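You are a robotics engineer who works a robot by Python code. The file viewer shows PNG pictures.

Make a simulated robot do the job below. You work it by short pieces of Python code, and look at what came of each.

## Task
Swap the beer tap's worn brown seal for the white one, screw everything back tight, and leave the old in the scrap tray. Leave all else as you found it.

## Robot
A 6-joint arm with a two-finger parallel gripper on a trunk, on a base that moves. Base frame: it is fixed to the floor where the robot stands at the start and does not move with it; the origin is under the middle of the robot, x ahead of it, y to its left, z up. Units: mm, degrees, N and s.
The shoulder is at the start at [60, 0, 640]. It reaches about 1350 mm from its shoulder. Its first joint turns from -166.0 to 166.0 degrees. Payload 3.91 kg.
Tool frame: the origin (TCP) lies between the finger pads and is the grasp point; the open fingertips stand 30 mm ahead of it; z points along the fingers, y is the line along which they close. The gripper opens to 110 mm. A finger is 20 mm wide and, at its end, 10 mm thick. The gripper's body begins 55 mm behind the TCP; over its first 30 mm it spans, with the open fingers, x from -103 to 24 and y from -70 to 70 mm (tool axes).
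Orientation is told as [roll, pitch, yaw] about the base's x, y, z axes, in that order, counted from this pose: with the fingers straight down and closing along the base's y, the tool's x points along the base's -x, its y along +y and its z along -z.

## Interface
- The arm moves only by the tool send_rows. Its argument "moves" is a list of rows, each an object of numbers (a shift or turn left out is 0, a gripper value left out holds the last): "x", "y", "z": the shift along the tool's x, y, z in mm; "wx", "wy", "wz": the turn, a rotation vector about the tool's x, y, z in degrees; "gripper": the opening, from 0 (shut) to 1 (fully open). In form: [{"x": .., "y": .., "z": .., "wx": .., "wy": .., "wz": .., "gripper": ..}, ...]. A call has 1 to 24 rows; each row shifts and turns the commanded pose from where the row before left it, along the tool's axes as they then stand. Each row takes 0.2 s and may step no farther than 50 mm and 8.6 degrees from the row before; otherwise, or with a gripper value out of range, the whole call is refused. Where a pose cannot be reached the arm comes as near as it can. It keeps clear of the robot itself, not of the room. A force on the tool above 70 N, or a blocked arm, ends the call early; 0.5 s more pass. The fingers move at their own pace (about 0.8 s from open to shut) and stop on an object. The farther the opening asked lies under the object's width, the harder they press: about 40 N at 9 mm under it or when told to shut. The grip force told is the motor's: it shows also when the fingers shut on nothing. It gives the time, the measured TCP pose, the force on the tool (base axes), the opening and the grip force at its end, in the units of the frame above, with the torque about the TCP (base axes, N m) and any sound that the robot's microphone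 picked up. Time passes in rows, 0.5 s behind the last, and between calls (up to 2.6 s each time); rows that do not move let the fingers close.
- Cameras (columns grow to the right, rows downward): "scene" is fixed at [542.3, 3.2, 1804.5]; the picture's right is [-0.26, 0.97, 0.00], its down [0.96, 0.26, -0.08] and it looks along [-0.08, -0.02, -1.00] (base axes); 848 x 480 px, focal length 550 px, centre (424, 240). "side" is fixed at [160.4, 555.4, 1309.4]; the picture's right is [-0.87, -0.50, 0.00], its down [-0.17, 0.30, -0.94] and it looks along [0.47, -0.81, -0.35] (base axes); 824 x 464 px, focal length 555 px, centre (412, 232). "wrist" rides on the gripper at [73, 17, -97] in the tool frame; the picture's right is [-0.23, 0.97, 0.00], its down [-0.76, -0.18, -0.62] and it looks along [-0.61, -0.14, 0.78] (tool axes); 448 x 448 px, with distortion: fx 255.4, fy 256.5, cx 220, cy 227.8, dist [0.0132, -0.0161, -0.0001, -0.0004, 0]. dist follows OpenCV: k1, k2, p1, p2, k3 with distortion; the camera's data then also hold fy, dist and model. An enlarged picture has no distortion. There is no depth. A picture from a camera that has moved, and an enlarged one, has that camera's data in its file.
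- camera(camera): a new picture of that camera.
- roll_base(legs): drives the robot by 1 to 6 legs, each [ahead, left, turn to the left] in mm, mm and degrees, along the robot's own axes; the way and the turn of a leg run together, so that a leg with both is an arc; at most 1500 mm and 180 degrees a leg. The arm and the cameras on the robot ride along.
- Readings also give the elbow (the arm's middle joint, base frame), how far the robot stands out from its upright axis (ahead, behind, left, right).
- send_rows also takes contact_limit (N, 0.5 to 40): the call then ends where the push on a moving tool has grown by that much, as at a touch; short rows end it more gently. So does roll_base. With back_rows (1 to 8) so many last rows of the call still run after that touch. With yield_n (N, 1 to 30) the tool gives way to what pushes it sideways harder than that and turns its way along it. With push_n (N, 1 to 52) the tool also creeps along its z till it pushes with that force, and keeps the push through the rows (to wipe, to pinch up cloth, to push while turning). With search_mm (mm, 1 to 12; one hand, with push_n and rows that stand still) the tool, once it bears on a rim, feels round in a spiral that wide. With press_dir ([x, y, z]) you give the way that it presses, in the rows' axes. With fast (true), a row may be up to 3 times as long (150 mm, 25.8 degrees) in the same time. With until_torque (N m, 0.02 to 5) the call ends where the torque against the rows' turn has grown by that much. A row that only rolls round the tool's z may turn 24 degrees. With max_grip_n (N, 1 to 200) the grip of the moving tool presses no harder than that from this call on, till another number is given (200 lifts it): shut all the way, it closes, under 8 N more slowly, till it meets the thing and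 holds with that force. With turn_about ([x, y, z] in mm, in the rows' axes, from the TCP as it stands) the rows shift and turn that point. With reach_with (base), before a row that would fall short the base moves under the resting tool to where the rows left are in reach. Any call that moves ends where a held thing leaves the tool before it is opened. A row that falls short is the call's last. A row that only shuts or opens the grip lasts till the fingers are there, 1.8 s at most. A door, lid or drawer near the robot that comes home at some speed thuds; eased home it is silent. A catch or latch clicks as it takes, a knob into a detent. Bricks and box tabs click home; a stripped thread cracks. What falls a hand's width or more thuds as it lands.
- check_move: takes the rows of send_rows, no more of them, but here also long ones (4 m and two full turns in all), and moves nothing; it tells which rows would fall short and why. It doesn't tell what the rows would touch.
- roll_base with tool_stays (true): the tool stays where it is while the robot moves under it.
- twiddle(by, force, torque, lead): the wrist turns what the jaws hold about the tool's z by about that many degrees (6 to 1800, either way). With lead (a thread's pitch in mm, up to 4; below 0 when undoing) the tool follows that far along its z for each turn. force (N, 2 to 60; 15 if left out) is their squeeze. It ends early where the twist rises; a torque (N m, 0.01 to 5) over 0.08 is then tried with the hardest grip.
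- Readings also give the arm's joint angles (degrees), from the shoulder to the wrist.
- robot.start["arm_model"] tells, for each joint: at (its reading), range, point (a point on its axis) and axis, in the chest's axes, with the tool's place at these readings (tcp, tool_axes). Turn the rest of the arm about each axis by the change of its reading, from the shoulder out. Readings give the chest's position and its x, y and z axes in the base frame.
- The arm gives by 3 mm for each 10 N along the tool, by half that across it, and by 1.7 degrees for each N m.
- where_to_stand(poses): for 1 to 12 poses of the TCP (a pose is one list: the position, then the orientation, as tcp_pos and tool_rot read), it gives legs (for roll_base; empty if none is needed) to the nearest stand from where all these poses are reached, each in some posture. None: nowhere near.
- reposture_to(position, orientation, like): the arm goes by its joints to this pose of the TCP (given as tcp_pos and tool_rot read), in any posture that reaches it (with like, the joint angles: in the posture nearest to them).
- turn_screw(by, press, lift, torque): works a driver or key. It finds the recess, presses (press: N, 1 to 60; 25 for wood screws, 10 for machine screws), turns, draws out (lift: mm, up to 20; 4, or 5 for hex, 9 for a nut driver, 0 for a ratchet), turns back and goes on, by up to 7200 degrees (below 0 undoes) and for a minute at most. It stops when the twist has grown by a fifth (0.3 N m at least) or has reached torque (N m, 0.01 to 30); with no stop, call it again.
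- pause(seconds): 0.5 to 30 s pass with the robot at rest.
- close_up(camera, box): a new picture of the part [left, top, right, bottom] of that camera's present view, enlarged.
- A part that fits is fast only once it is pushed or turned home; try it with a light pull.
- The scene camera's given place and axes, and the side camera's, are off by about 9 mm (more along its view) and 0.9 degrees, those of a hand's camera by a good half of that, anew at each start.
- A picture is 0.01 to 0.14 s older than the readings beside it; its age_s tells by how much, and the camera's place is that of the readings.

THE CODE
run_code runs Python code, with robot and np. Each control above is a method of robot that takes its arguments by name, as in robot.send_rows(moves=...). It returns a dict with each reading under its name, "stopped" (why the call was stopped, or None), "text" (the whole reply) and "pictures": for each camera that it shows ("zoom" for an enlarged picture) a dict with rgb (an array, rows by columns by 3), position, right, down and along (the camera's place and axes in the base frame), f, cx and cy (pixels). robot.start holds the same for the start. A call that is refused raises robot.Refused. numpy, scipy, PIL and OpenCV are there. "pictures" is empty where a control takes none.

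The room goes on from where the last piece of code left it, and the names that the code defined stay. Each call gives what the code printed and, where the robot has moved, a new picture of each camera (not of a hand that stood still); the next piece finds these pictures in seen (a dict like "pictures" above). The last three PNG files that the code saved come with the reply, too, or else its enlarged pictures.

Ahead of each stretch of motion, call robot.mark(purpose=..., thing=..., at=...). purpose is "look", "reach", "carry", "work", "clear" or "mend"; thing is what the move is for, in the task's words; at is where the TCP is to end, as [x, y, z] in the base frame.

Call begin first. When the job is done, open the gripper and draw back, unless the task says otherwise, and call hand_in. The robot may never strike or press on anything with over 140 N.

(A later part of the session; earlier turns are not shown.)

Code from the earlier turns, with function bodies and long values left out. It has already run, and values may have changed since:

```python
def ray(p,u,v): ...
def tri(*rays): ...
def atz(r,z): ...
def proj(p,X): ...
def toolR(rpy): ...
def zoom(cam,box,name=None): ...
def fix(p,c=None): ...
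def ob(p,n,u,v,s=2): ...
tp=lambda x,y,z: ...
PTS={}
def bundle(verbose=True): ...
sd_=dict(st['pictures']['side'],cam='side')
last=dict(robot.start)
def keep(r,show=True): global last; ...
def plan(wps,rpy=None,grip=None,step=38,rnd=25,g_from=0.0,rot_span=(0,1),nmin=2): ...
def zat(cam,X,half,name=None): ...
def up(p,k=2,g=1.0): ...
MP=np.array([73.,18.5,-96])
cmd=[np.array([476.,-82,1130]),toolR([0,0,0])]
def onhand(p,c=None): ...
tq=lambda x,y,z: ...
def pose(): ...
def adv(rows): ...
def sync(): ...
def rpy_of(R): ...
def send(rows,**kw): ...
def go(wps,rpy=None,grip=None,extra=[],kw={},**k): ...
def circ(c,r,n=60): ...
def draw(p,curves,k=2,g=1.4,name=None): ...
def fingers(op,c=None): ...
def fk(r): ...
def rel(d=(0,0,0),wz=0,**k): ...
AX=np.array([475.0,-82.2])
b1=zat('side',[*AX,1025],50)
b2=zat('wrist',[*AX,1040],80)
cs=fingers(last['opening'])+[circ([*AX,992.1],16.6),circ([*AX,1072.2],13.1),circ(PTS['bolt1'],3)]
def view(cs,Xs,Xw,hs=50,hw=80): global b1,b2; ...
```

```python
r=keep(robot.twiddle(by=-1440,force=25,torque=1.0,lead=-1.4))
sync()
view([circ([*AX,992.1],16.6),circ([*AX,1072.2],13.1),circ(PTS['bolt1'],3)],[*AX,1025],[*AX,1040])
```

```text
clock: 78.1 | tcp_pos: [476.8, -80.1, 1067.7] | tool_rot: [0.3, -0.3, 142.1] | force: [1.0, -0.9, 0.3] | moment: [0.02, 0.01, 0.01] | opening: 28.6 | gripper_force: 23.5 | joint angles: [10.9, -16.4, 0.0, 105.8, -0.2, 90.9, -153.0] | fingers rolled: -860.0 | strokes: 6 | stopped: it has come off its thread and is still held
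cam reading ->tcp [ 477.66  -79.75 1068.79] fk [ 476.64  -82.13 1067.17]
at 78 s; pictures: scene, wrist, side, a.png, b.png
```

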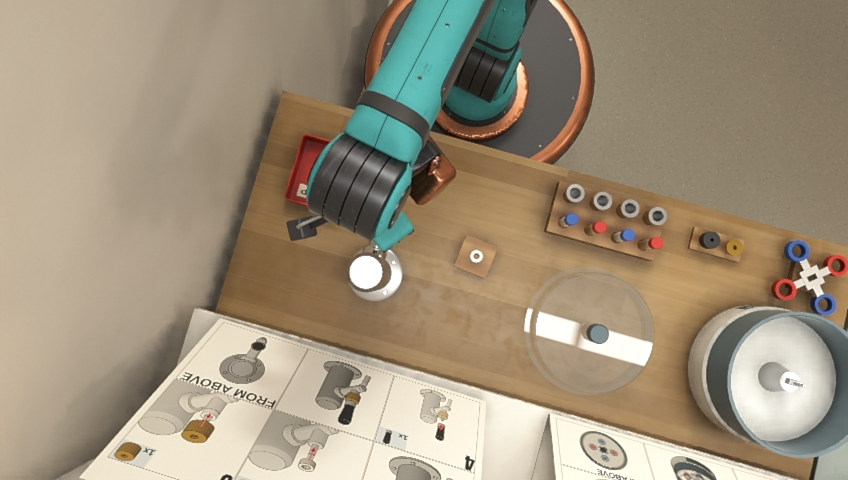

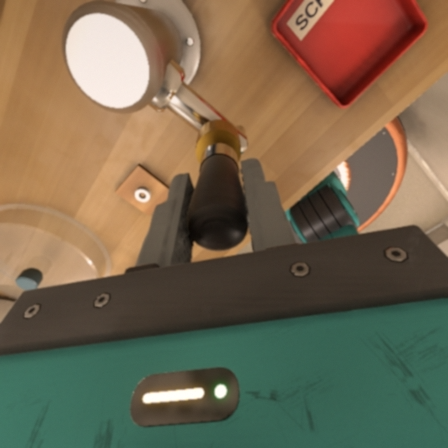

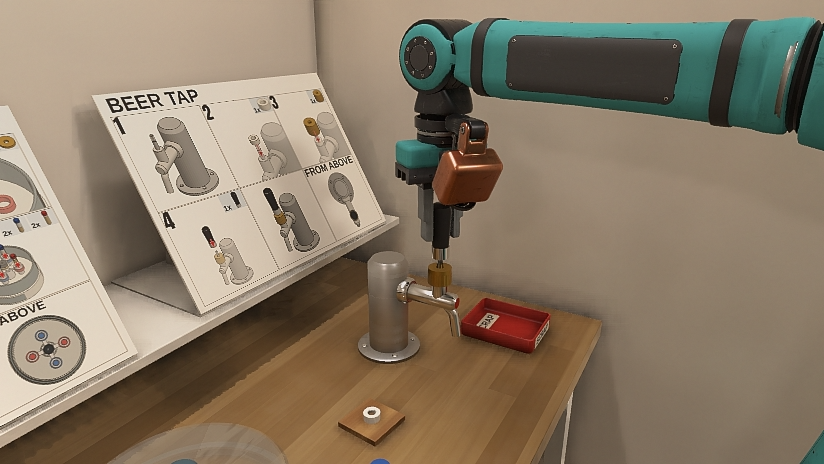

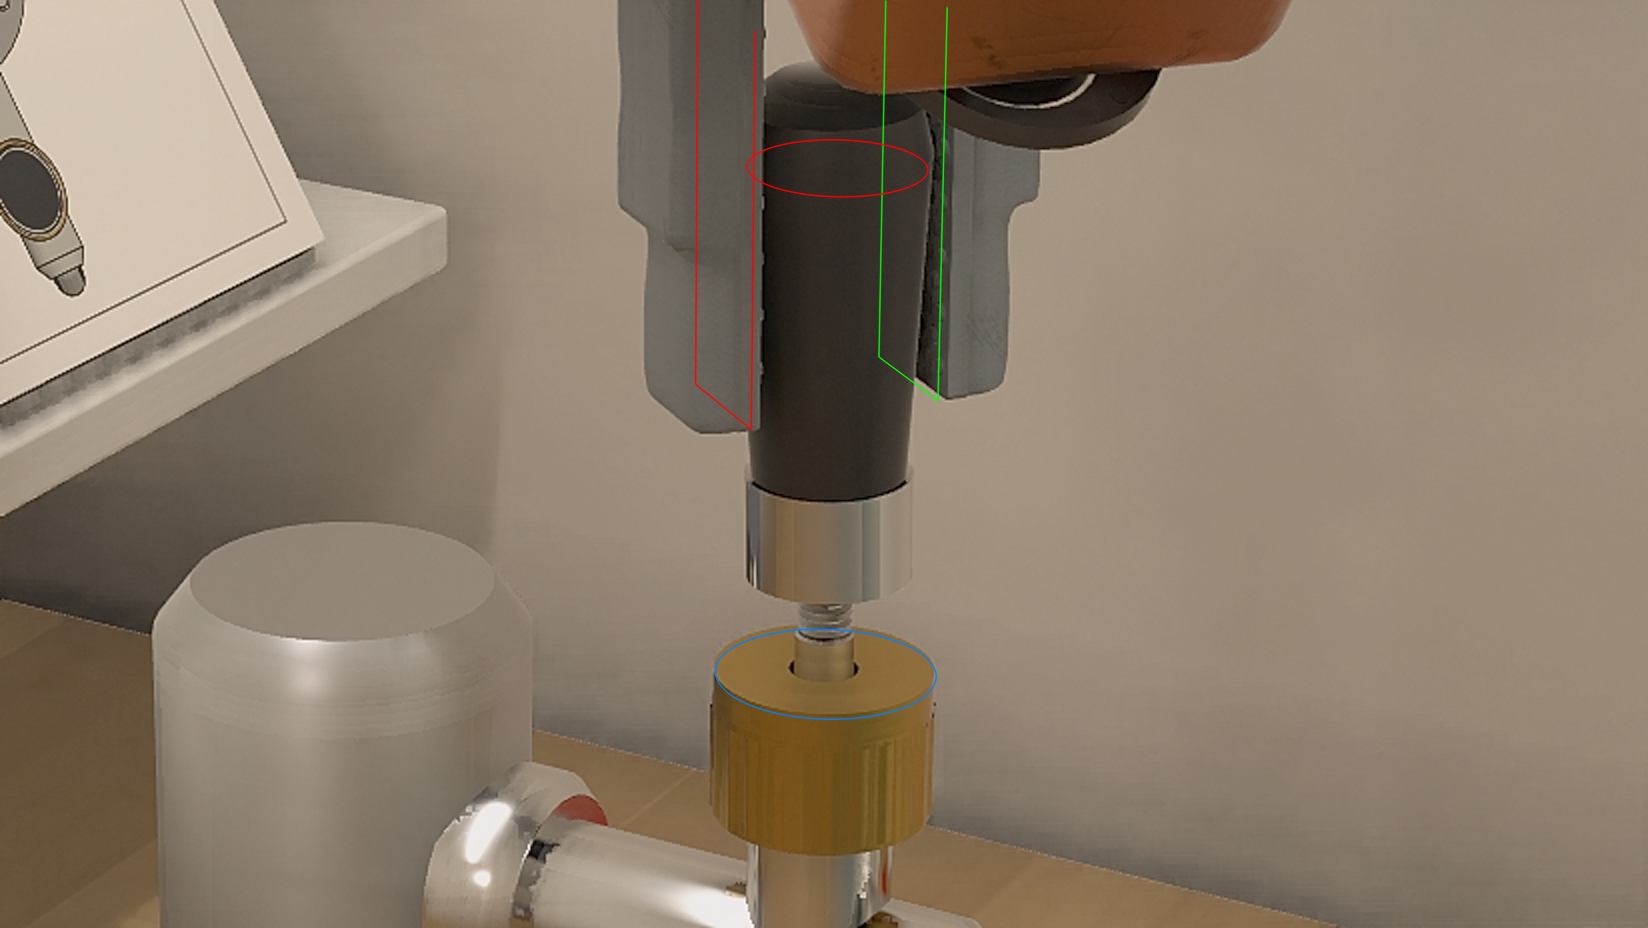

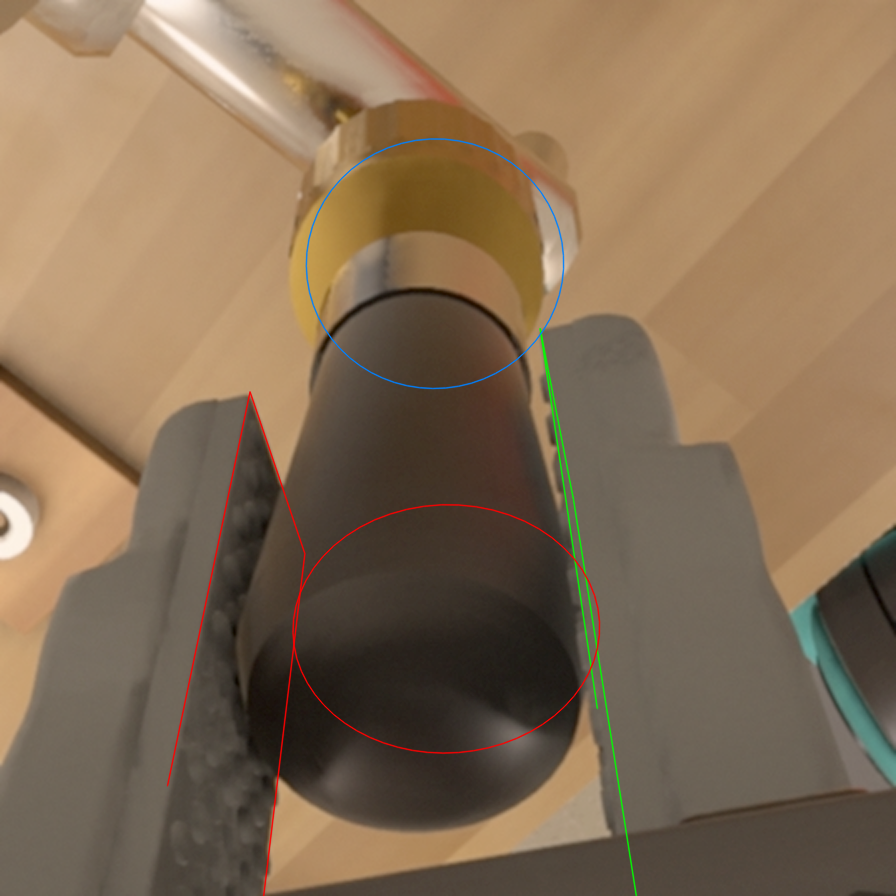

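```python
def onaxis_z(p,u,v,r,ax=None):
    # height of the point of a circle (radius r about the axis) nearest to the camera, seen at u,v
    ax=AX if ax is None else np.array(ax)
    o,d=ray(fix(p),u,v);D=np.linalg.norm(ax-o[:2])-r
    return o[2]+d[2]*D/np.linalg.norm(d[:2])
hb=onaxis_z(b1,414,302,12.3);print('handle bottom now',hb,'at start',onaxis_z(b1,413,332.5,12.3),'collar bottom',onaxis_z(b1,411,427.5,16.8),'collar top',onaxis_z(b1,412,358,16.6))
HL=1067.6-hb;print(HL)
cmd[0]=np.array([475.8,-82,1067.6])
HP=np.array([372.,115])
rows=plan([[475.5,-82,1130],[*HP,1090],[*HP,836+HL+14]],[0,0,0],None,rot_span=(.1,.85),rnd=35)
print(len(rows),[round(r['z'],1) for r in rows])
print(robot.check_move(moves=rows[:24])['text'])
print(proj(fix(sd_),[*HP,836]))
```

```text
handle bottom now 1008.5177855360027 at start 998.7151953897244 collar bottom 969.8132076488662 collar top 992.4073789650552
59.08221446399716
25 [-7.6, -15.2, -18.9, -13.7, -1.1, 3.3, 3.4, 3.4, 3.4, 3.4, 3.4, 3.4, 3.4, 4.5, 11.2, 17.3, 18.9, 19.0, 19.0, 19.0, 19.0, 19.0, 19.0, 15.2, 7.6]
every row is in reach
[438.88 476.88]
at 78 s; pictures: scene, wrist, side
```

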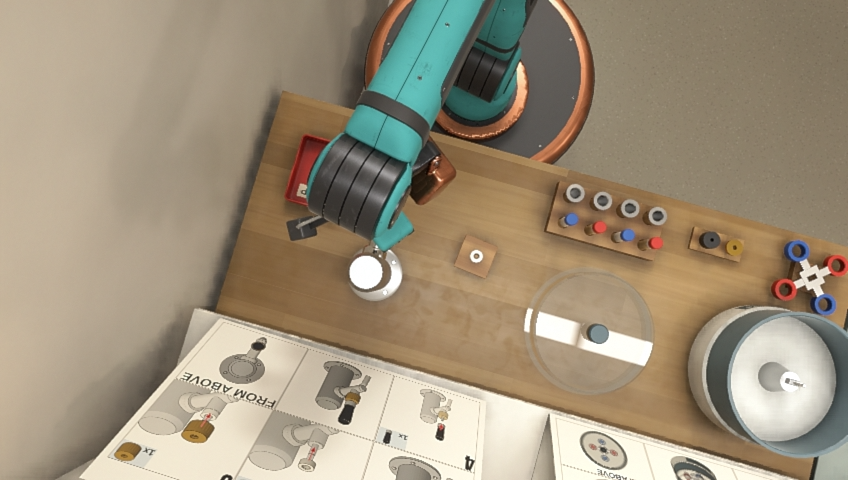

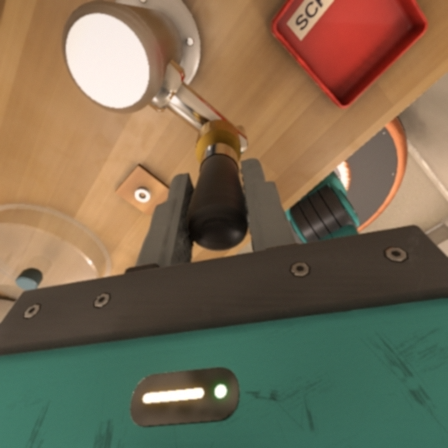

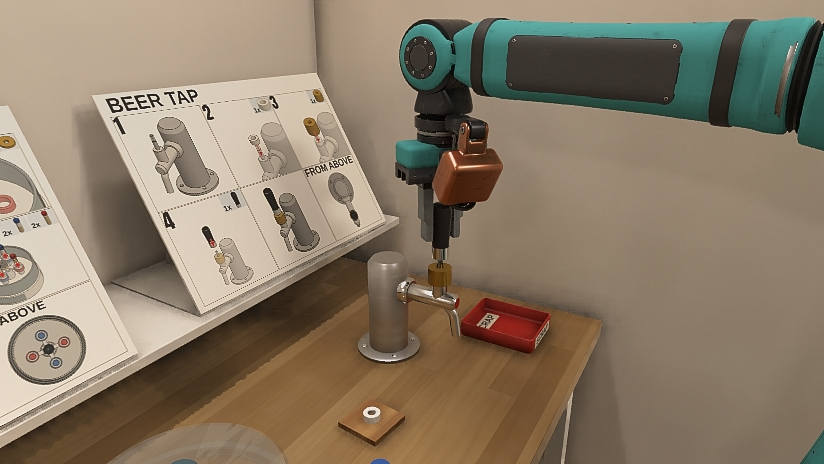

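```python
HP=np.array([362.,72])
print(proj(fix(sd_),[*HP,836]))
rows=plan([[475.5,-82,1130],[*HP,1085],[*HP,836+HL+12]],[0,0,0],None,rot_span=(.1,.9),rnd=30)
print(len(rows),robot.check_move(moves=rows[:24])['text'])
robot.mark(purpose='carry',thing="beer tap's handle",at=[*HP,836+HL])
send(rows)
view([circ([*cmd[0][:2],cmd[0][2]-HL],12.3),circ([*HP,836],12.3)],[*HP,870],[*HP,880])
c1=zat('side',[*AX,995],40,'c.png')
```

```text
[463.29 455.9 ]
23 every row is in reach
clock: 83.1 | tcp_pos: [361.5, 71.5, 919.6] | tool_rot: [0.2, -0.4, 0.2] | force: [2.0, -2.8, 26.3] | moment: [0.08, -0.08, 0.0] | opening: 28.3 | gripper_force: 40.1 | joint angles: [-13.5, -27.9, 0.0, 129.2, 0.1, 78.1, 13.3] | joints allow a turn about the tool's z of: [150.0, -180.0]
   cmd [362.    72.   907.08] [0. 0. 0.]
cam reading ->tcp [361.3  70.3 917.3] fk [363.05  71.96 917.26]
at 83 s; pictures: scene, wrist, side, a.png, b.png, c.png
```

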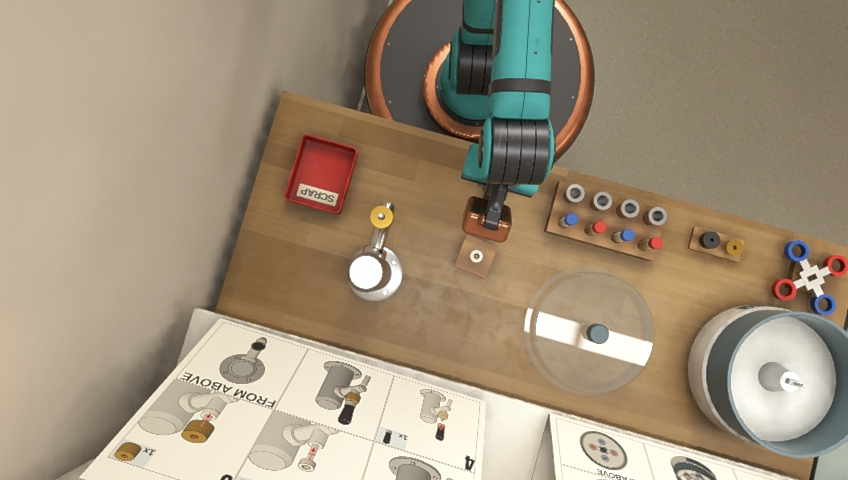

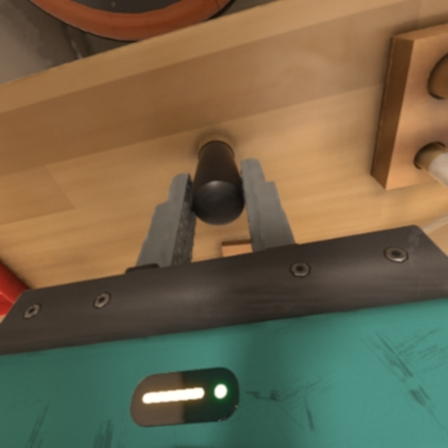

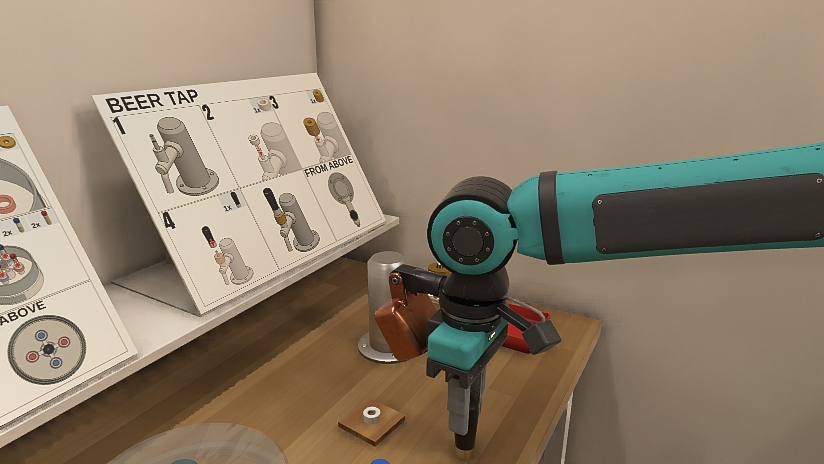

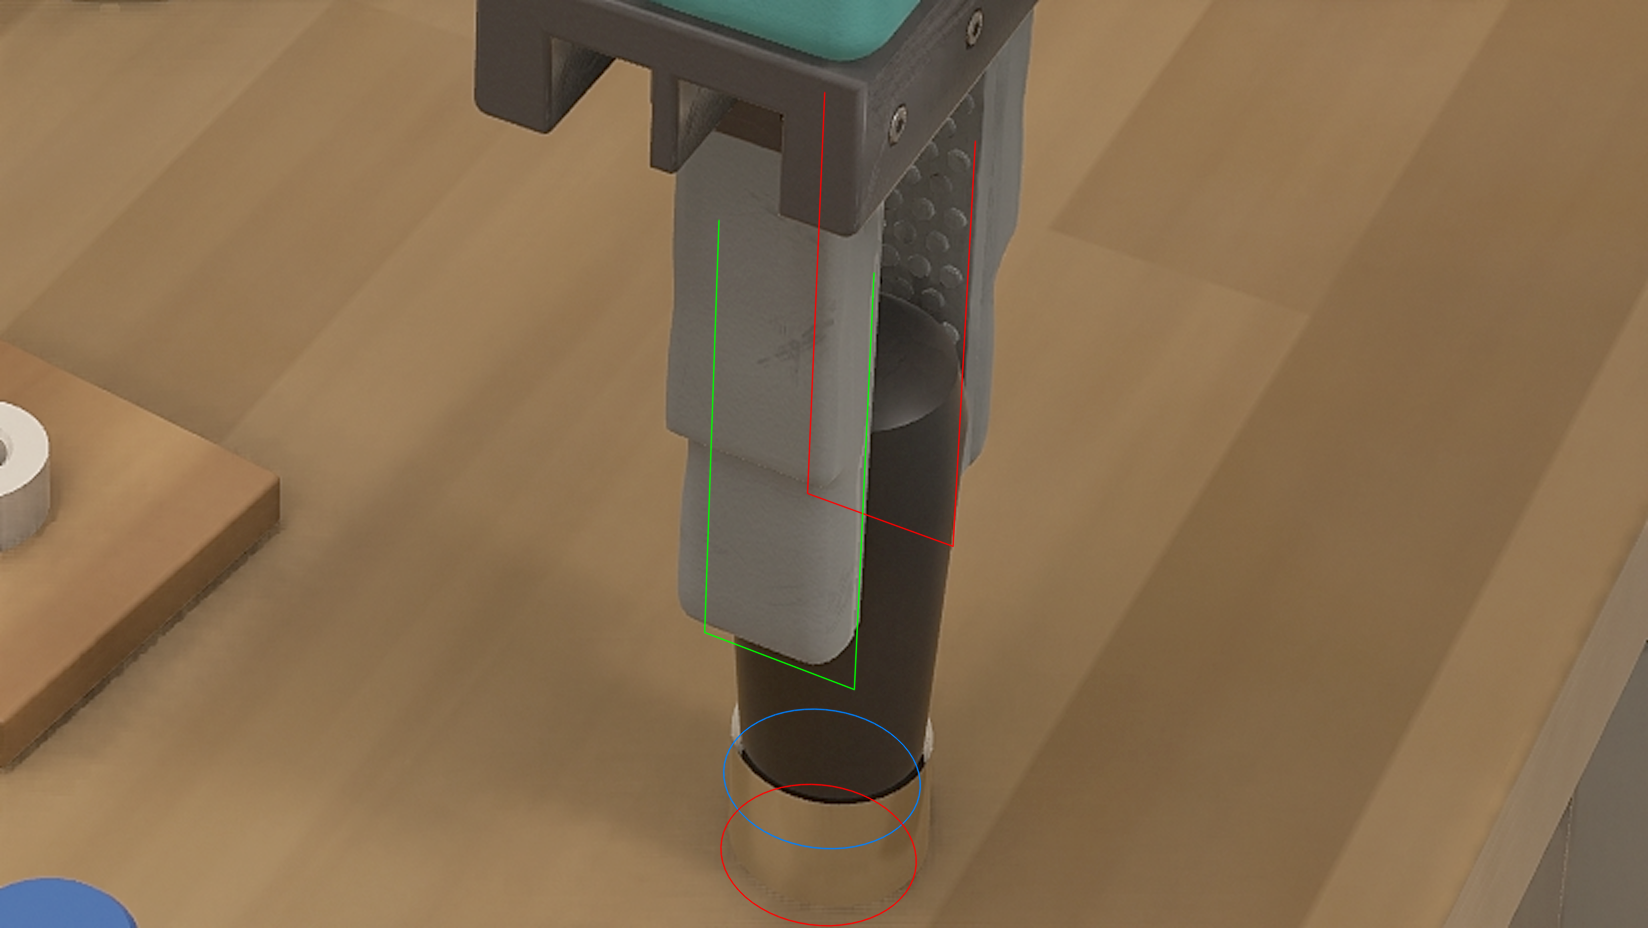

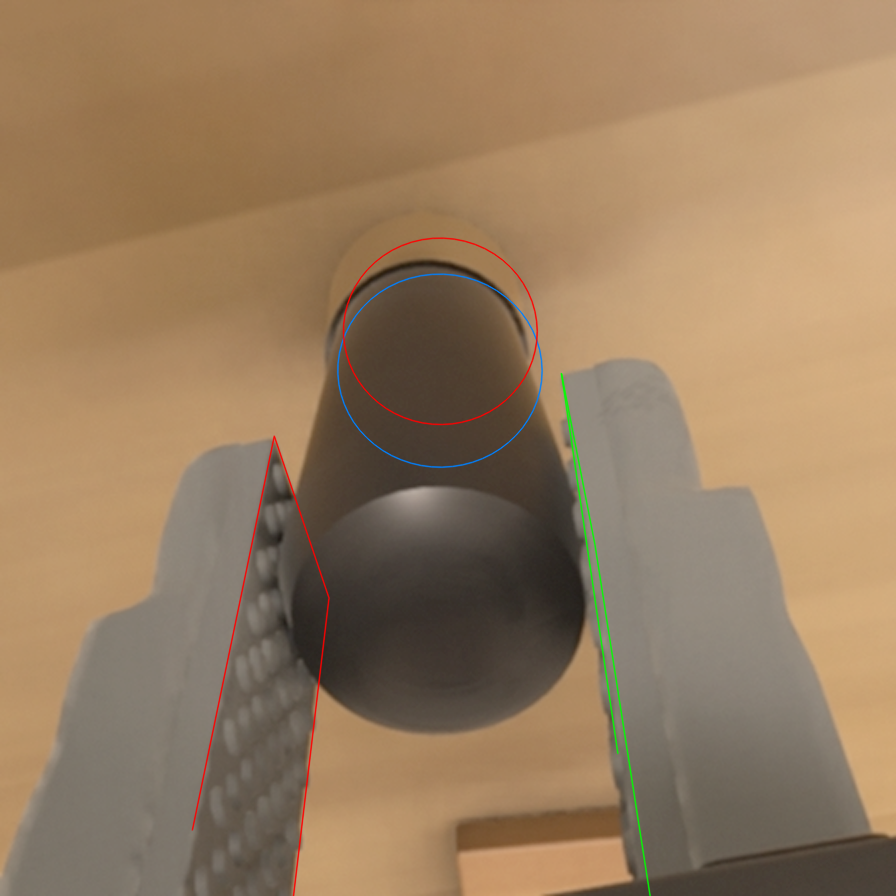

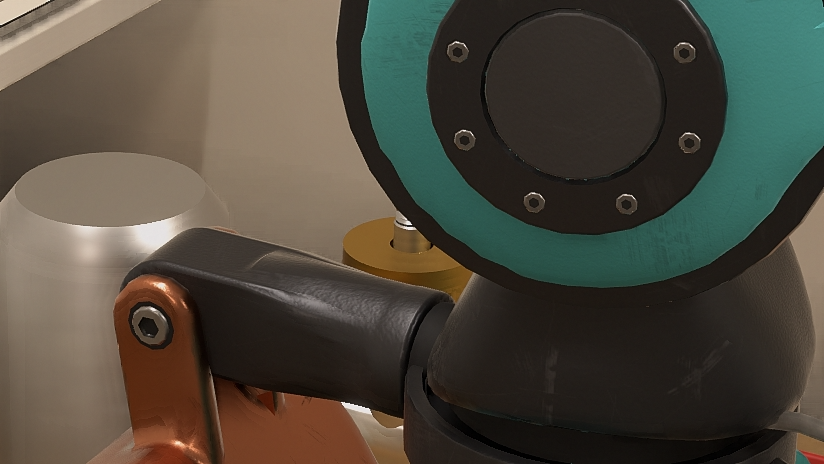

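```python
send([rel([.2,-.3,4]),rel([0,0,3.3]),{},{}])
```

```text
clock: 83.9 | tcp_pos: [361.3, 71.9, 919.7] | tool_rot: [0.0, -0.4, 0.1] | force: [2.1, -1.8, 8.8] | mean force: [1.85, -1.91, 8.66] | moment: [-0.03, -0.11, 0.0] | opening: 28.3 | gripper_force: 40.2 | joint angles: [-13.7, -27.9, 0.0, 129.2, -0.1, 78.3, 13.6] | joints allow a turn about the tool's z of: [150.0, -180.0]
   cmd [362.2   71.7  914.38] [0. 0. 0.]
at 84 s; pictures: scene, wrist, side
```

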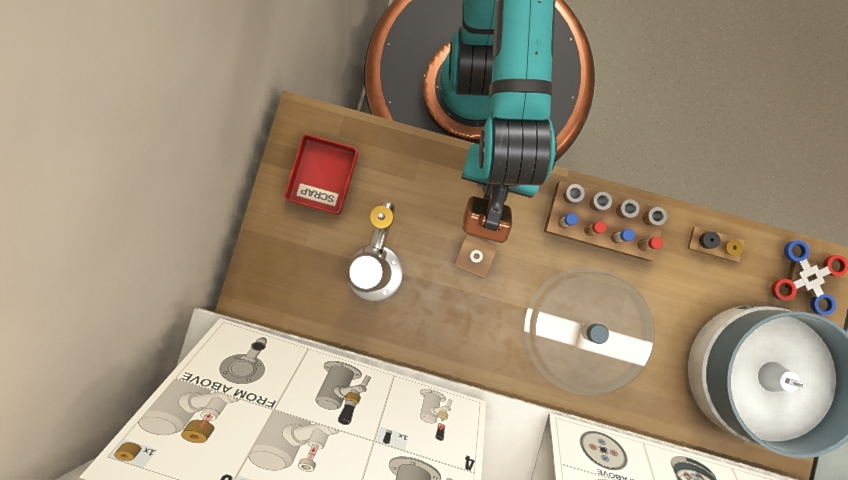

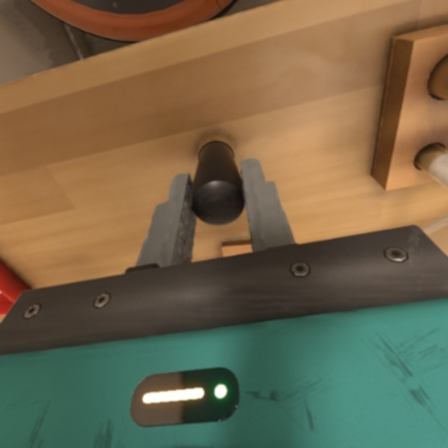

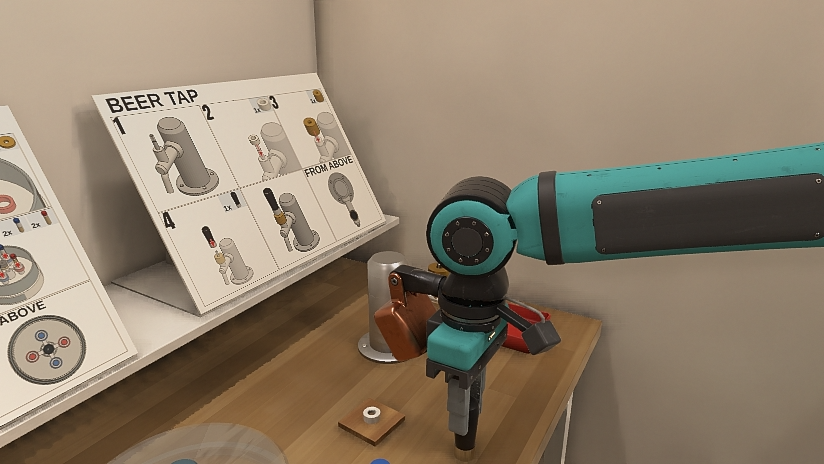

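```python
robot.mark(purpose='clear',thing="beer tap's handle",at=[*HP,980])
send([rel([.3,-.3,3]),{'gripper':48/110}])
h0=zat('side',[*HP,870],50);h0w=zat('wrist',[*HP,880],80);H0=dict(last)
robot.mark(purpose='reach',thing="beer tap's brass collar",at=[*AX,1002])
go([[*cmd[0][:2],1050],[AX[0]-8,AX[1]+12,1085],[*AX,1040]],[0,0,0],48,rnd=45)
view([circ([*AX,992.3],16.6),circ([*AX,1012],4),circ(PTS['bolt1'],3)],[*AX,1000],[*AX,1000],40,55)
c1=zat('side',[*HP,870],45,'c.png')
```

```text
clock: 84.6 | tcp_pos: [362.8, 73.2, 918.7] | tool_rot: [-0.2, 0.0, 0.0] | force: [-0.6, 0.3, 0.0] | moment: [0.03, 0.03, -0.01] | opening: 48.2 | gripper_force: 0.1 | joint angles: [-13.6, -27.6, 0.0, 129.0, -0.1, 78.7, 13.5] | joints allow a turn about the tool's z of: [150.0, -180.0]
   cmd [362.5   71.4  917.38] [0. 0. 0.]
clock: 87.3 | tcp_pos: [476.1, -82.3, 1040.5] | tool_rot: [-0.1, 0.4, 0.0] | force: [0.9, -0.5, 0.0] | moment: [-0.01, 0.05, 0.02] | opening: 48.2 | gripper_force: 0.0 | joint angles: [11.1, -16.8, 0.0, 108.9, -0.1, 88.1, -11.2] | joints allow a turn about the tool's z of: [180.0, -160.0]
   cmd [ 475.   -82.2 1040. ] [0. 0. 0.]
cam reading ->tcp [ 475.2  -83.2 1042.3] fk [ 473.95  -82.92 1039.84]
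at 87 s; pictures: scene, wrist, side, a.png, b.png, c.png
```

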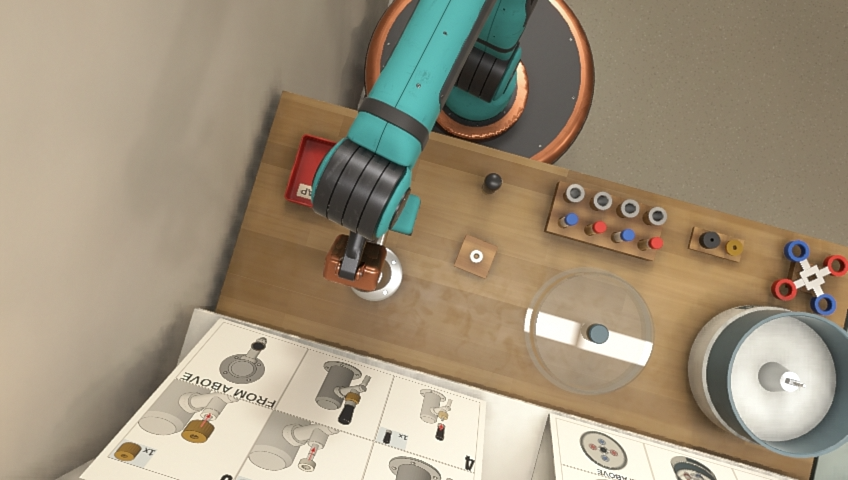

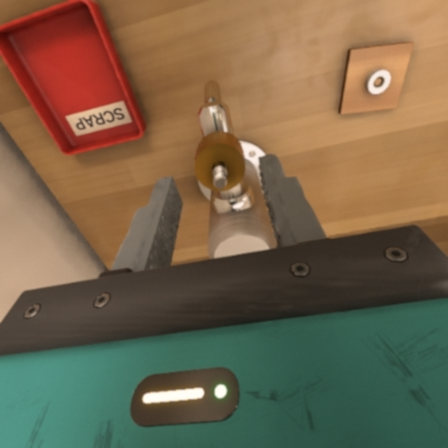

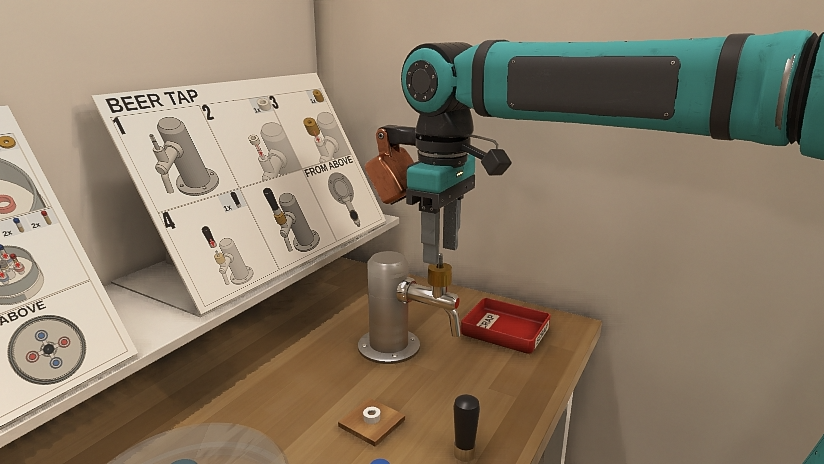

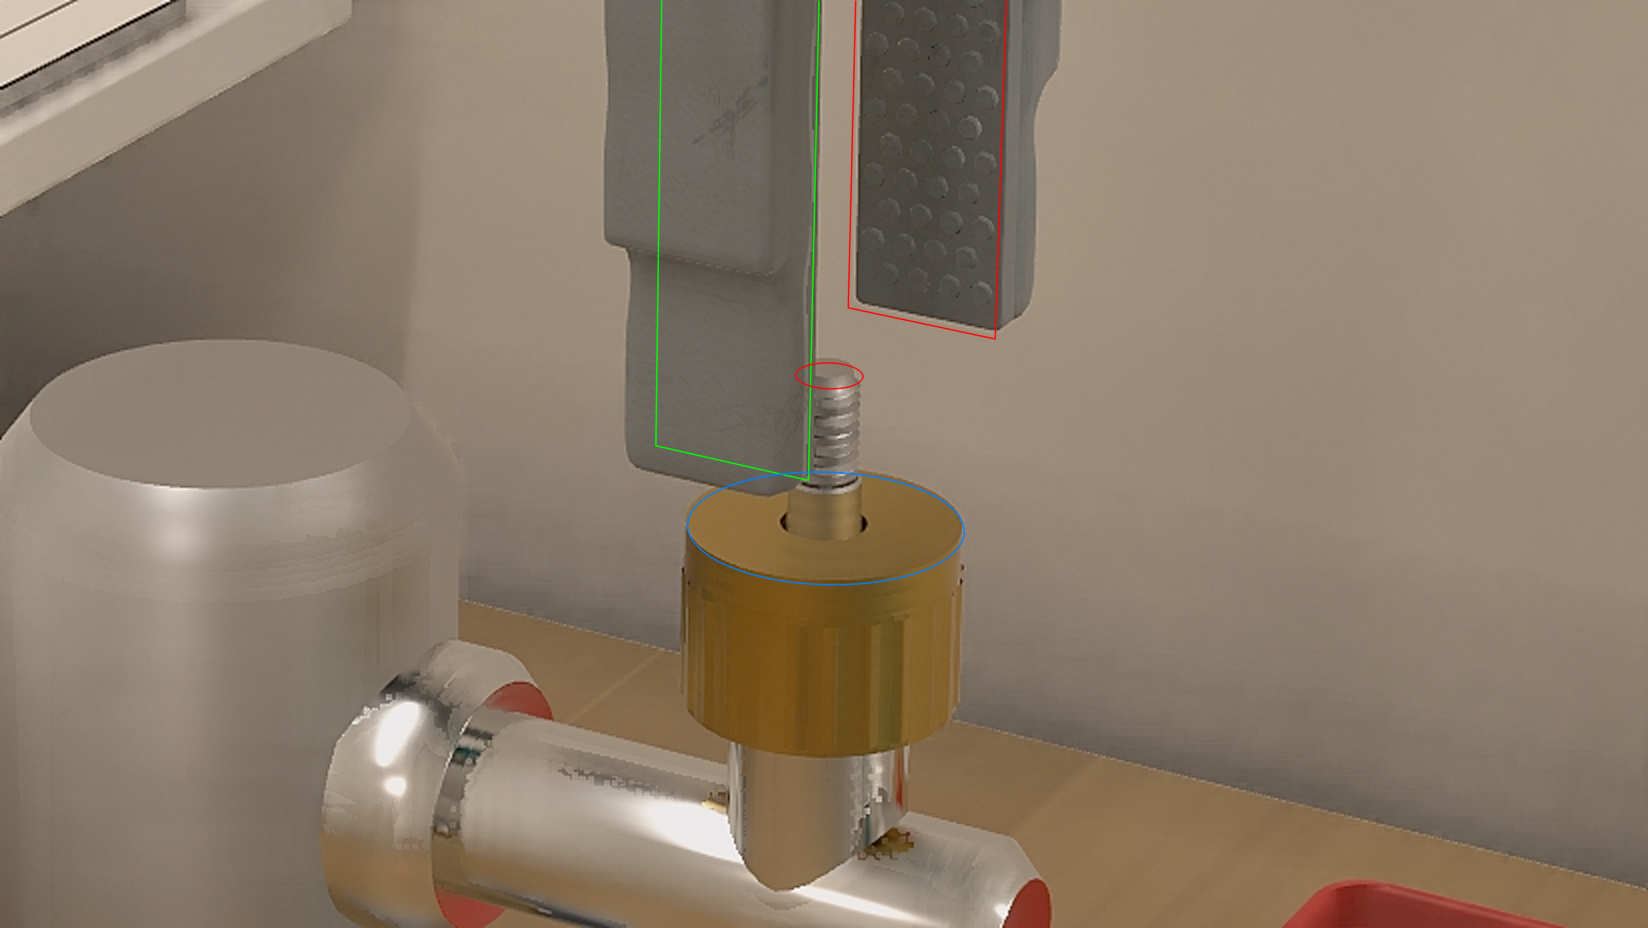

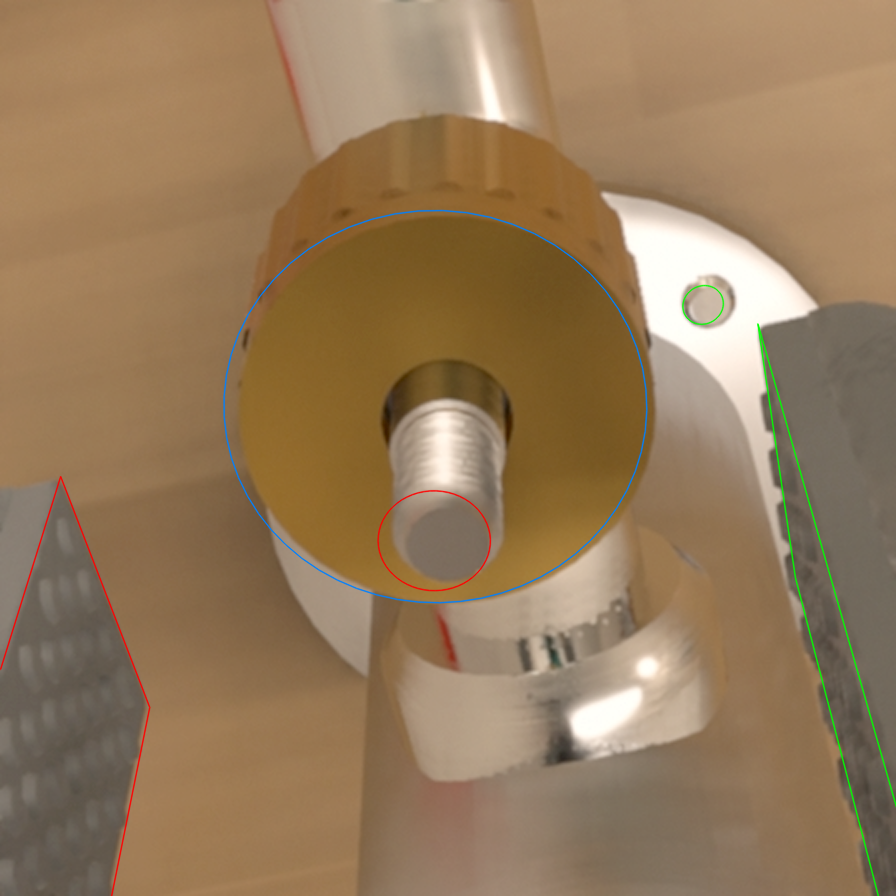

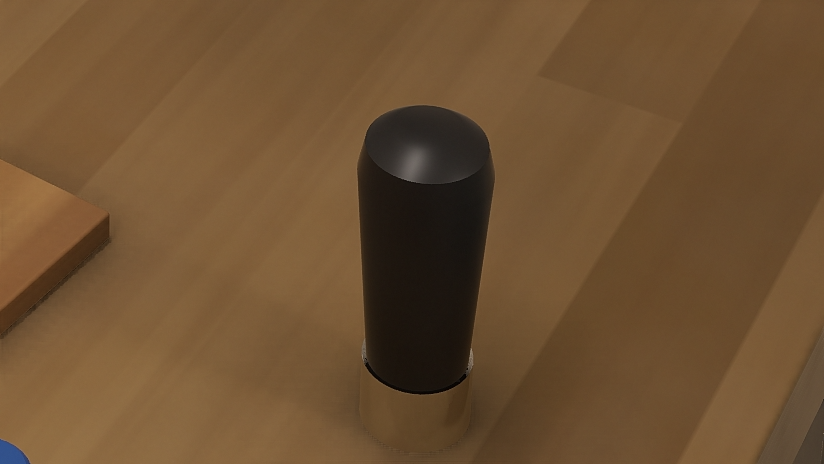

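```python
AX=np.array([475.1,-82.2])
cmd[0]=np.array([475.2,-83.0,1040.8]);cmd[1]=toolR([-.1,.3,0])
go([[*AX,1003]],[0,0,0],44,step=15,extra=[{}])
view([circ([*AX,992.3],16.6),circ([*AX,1012.7],3),circ(PTS['bolt1'],3)],[*AX,1000],[*AX,1000],40,65)
```

```text
clock: 88.6 | tcp_pos: [475.3, -80.1, 1001.5] | tool_rot: [0.0, -0.2, 0.2] | force: [0.5, 0.1, 0.3] | moment: [0.01, -0.02, 0.0] | opening: 44.2 | gripper_force: 0.1 | joint angles: [11.2, -16.9, 0.0, 113.0, 0.1, 83.6, -11.3] | joints allow a turn about the tool's z of: [180.0, -160.0]
   cmd [ 475.1  -82.2 1003. ] [ 0.  0. -0.]
cam reading ->tcp [ 475.7  -82.8 1003.7] fk [ 475.1   -83.17 1001.34]
at 89 s; pictures: scene, wrist, side, a.png, b.png
```

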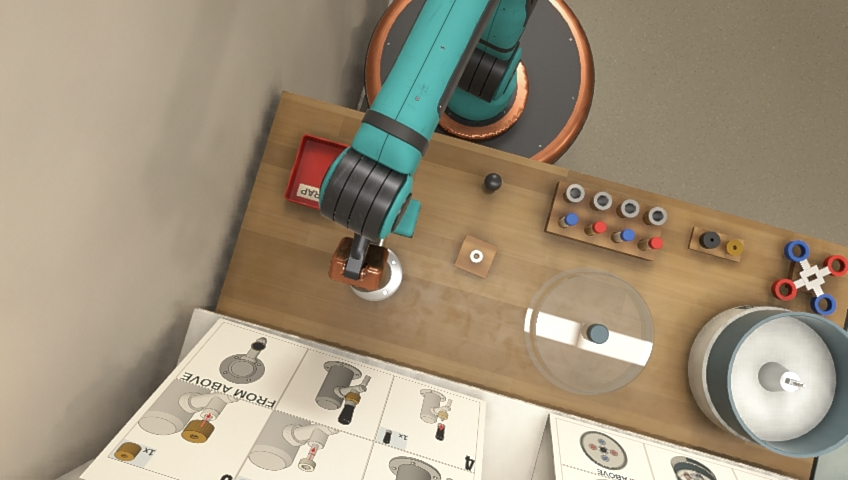

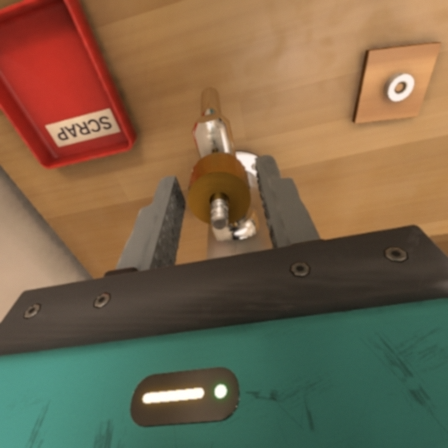

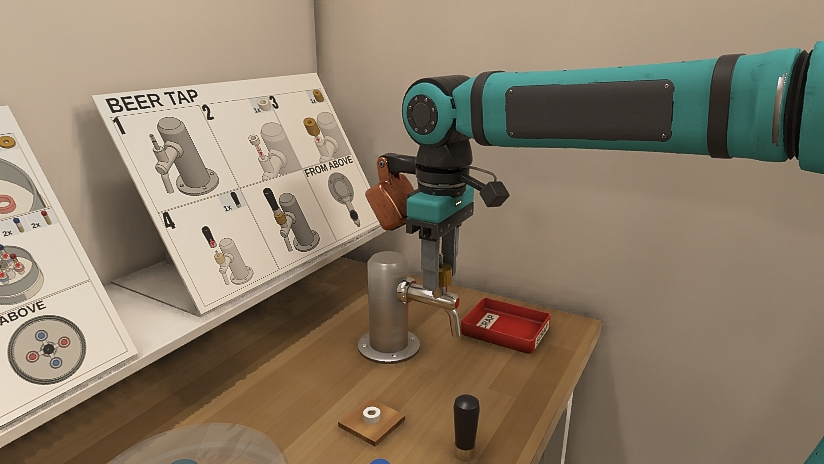

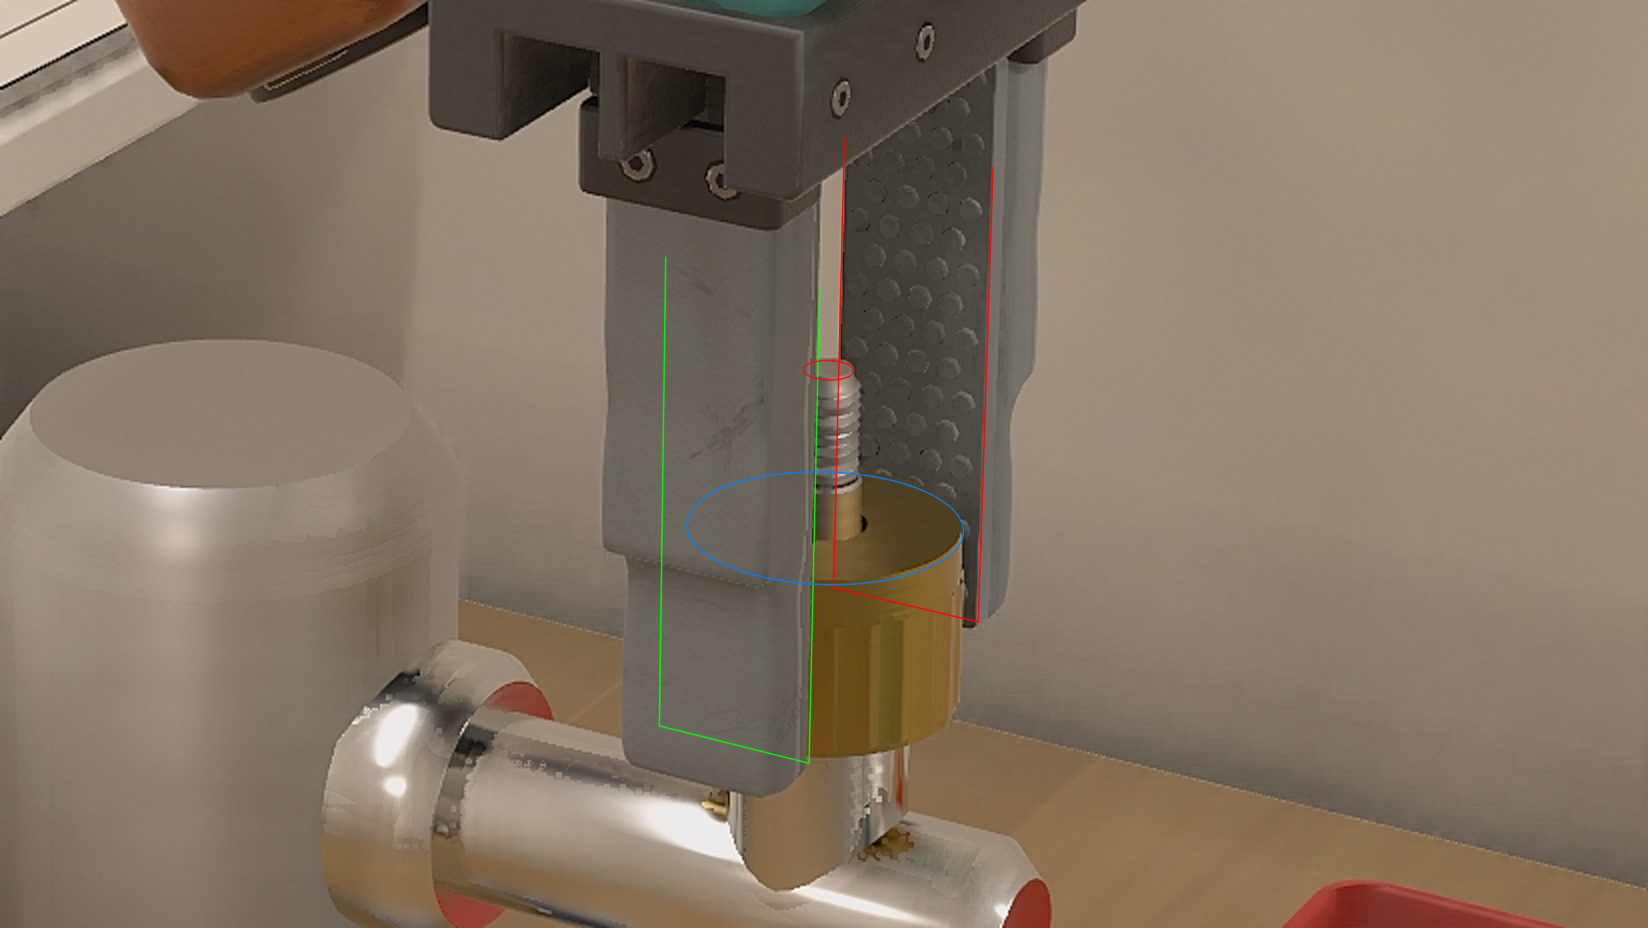

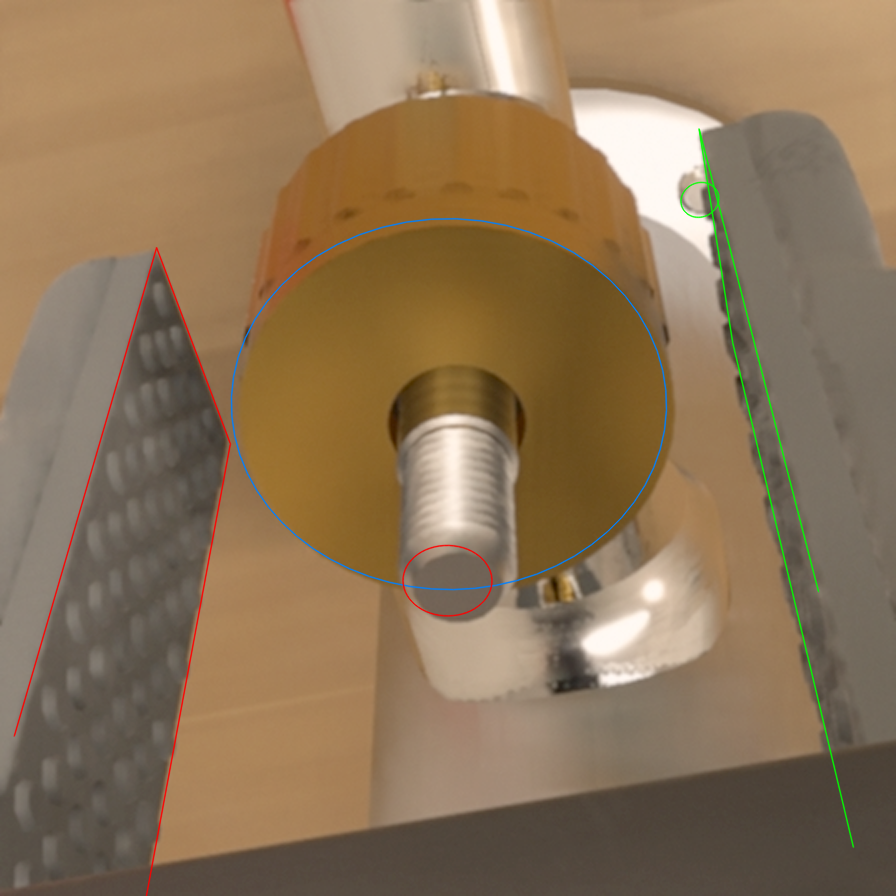

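```python
ref_collar=b1
robot.mark(purpose='work',thing="beer tap's brass collar",at=[*AX,1010])
r=keep(robot.twiddle(by=-1800,force=30,torque=1.2,lead=-1.5))
sync()
view([circ([*AX,992.3],16.6),circ([*AX,1012.7],3),circ(PTS['bolt1'],3)],[*AX,1000],[*AX,1000],40,65)
```

```text
clock: 155.1 | tcp_pos: [475.3, -80.8, 1007.3] | tool_rot: [-0.2, 0.1, 36.8] | force: [0.0, 0.2, -0.2] | mean force: [0.11, 0.09, -0.36] | moment: [0.04, -0.01, 0.05] | opening: 50.5 | gripper_force: 0.0 | joint angles: [11.0, -16.9, 0.0, 112.5, -0.1, 84.3, -47.9] | fingers rolled: -1297.0 | strokes: 10
cam reading ->tcp [ 474.4   -81.95 1007.44] fk [ 474.63  -82.31 1006.13]
at 155 s; pictures: scene, wrist, side, a.png, b.png
```

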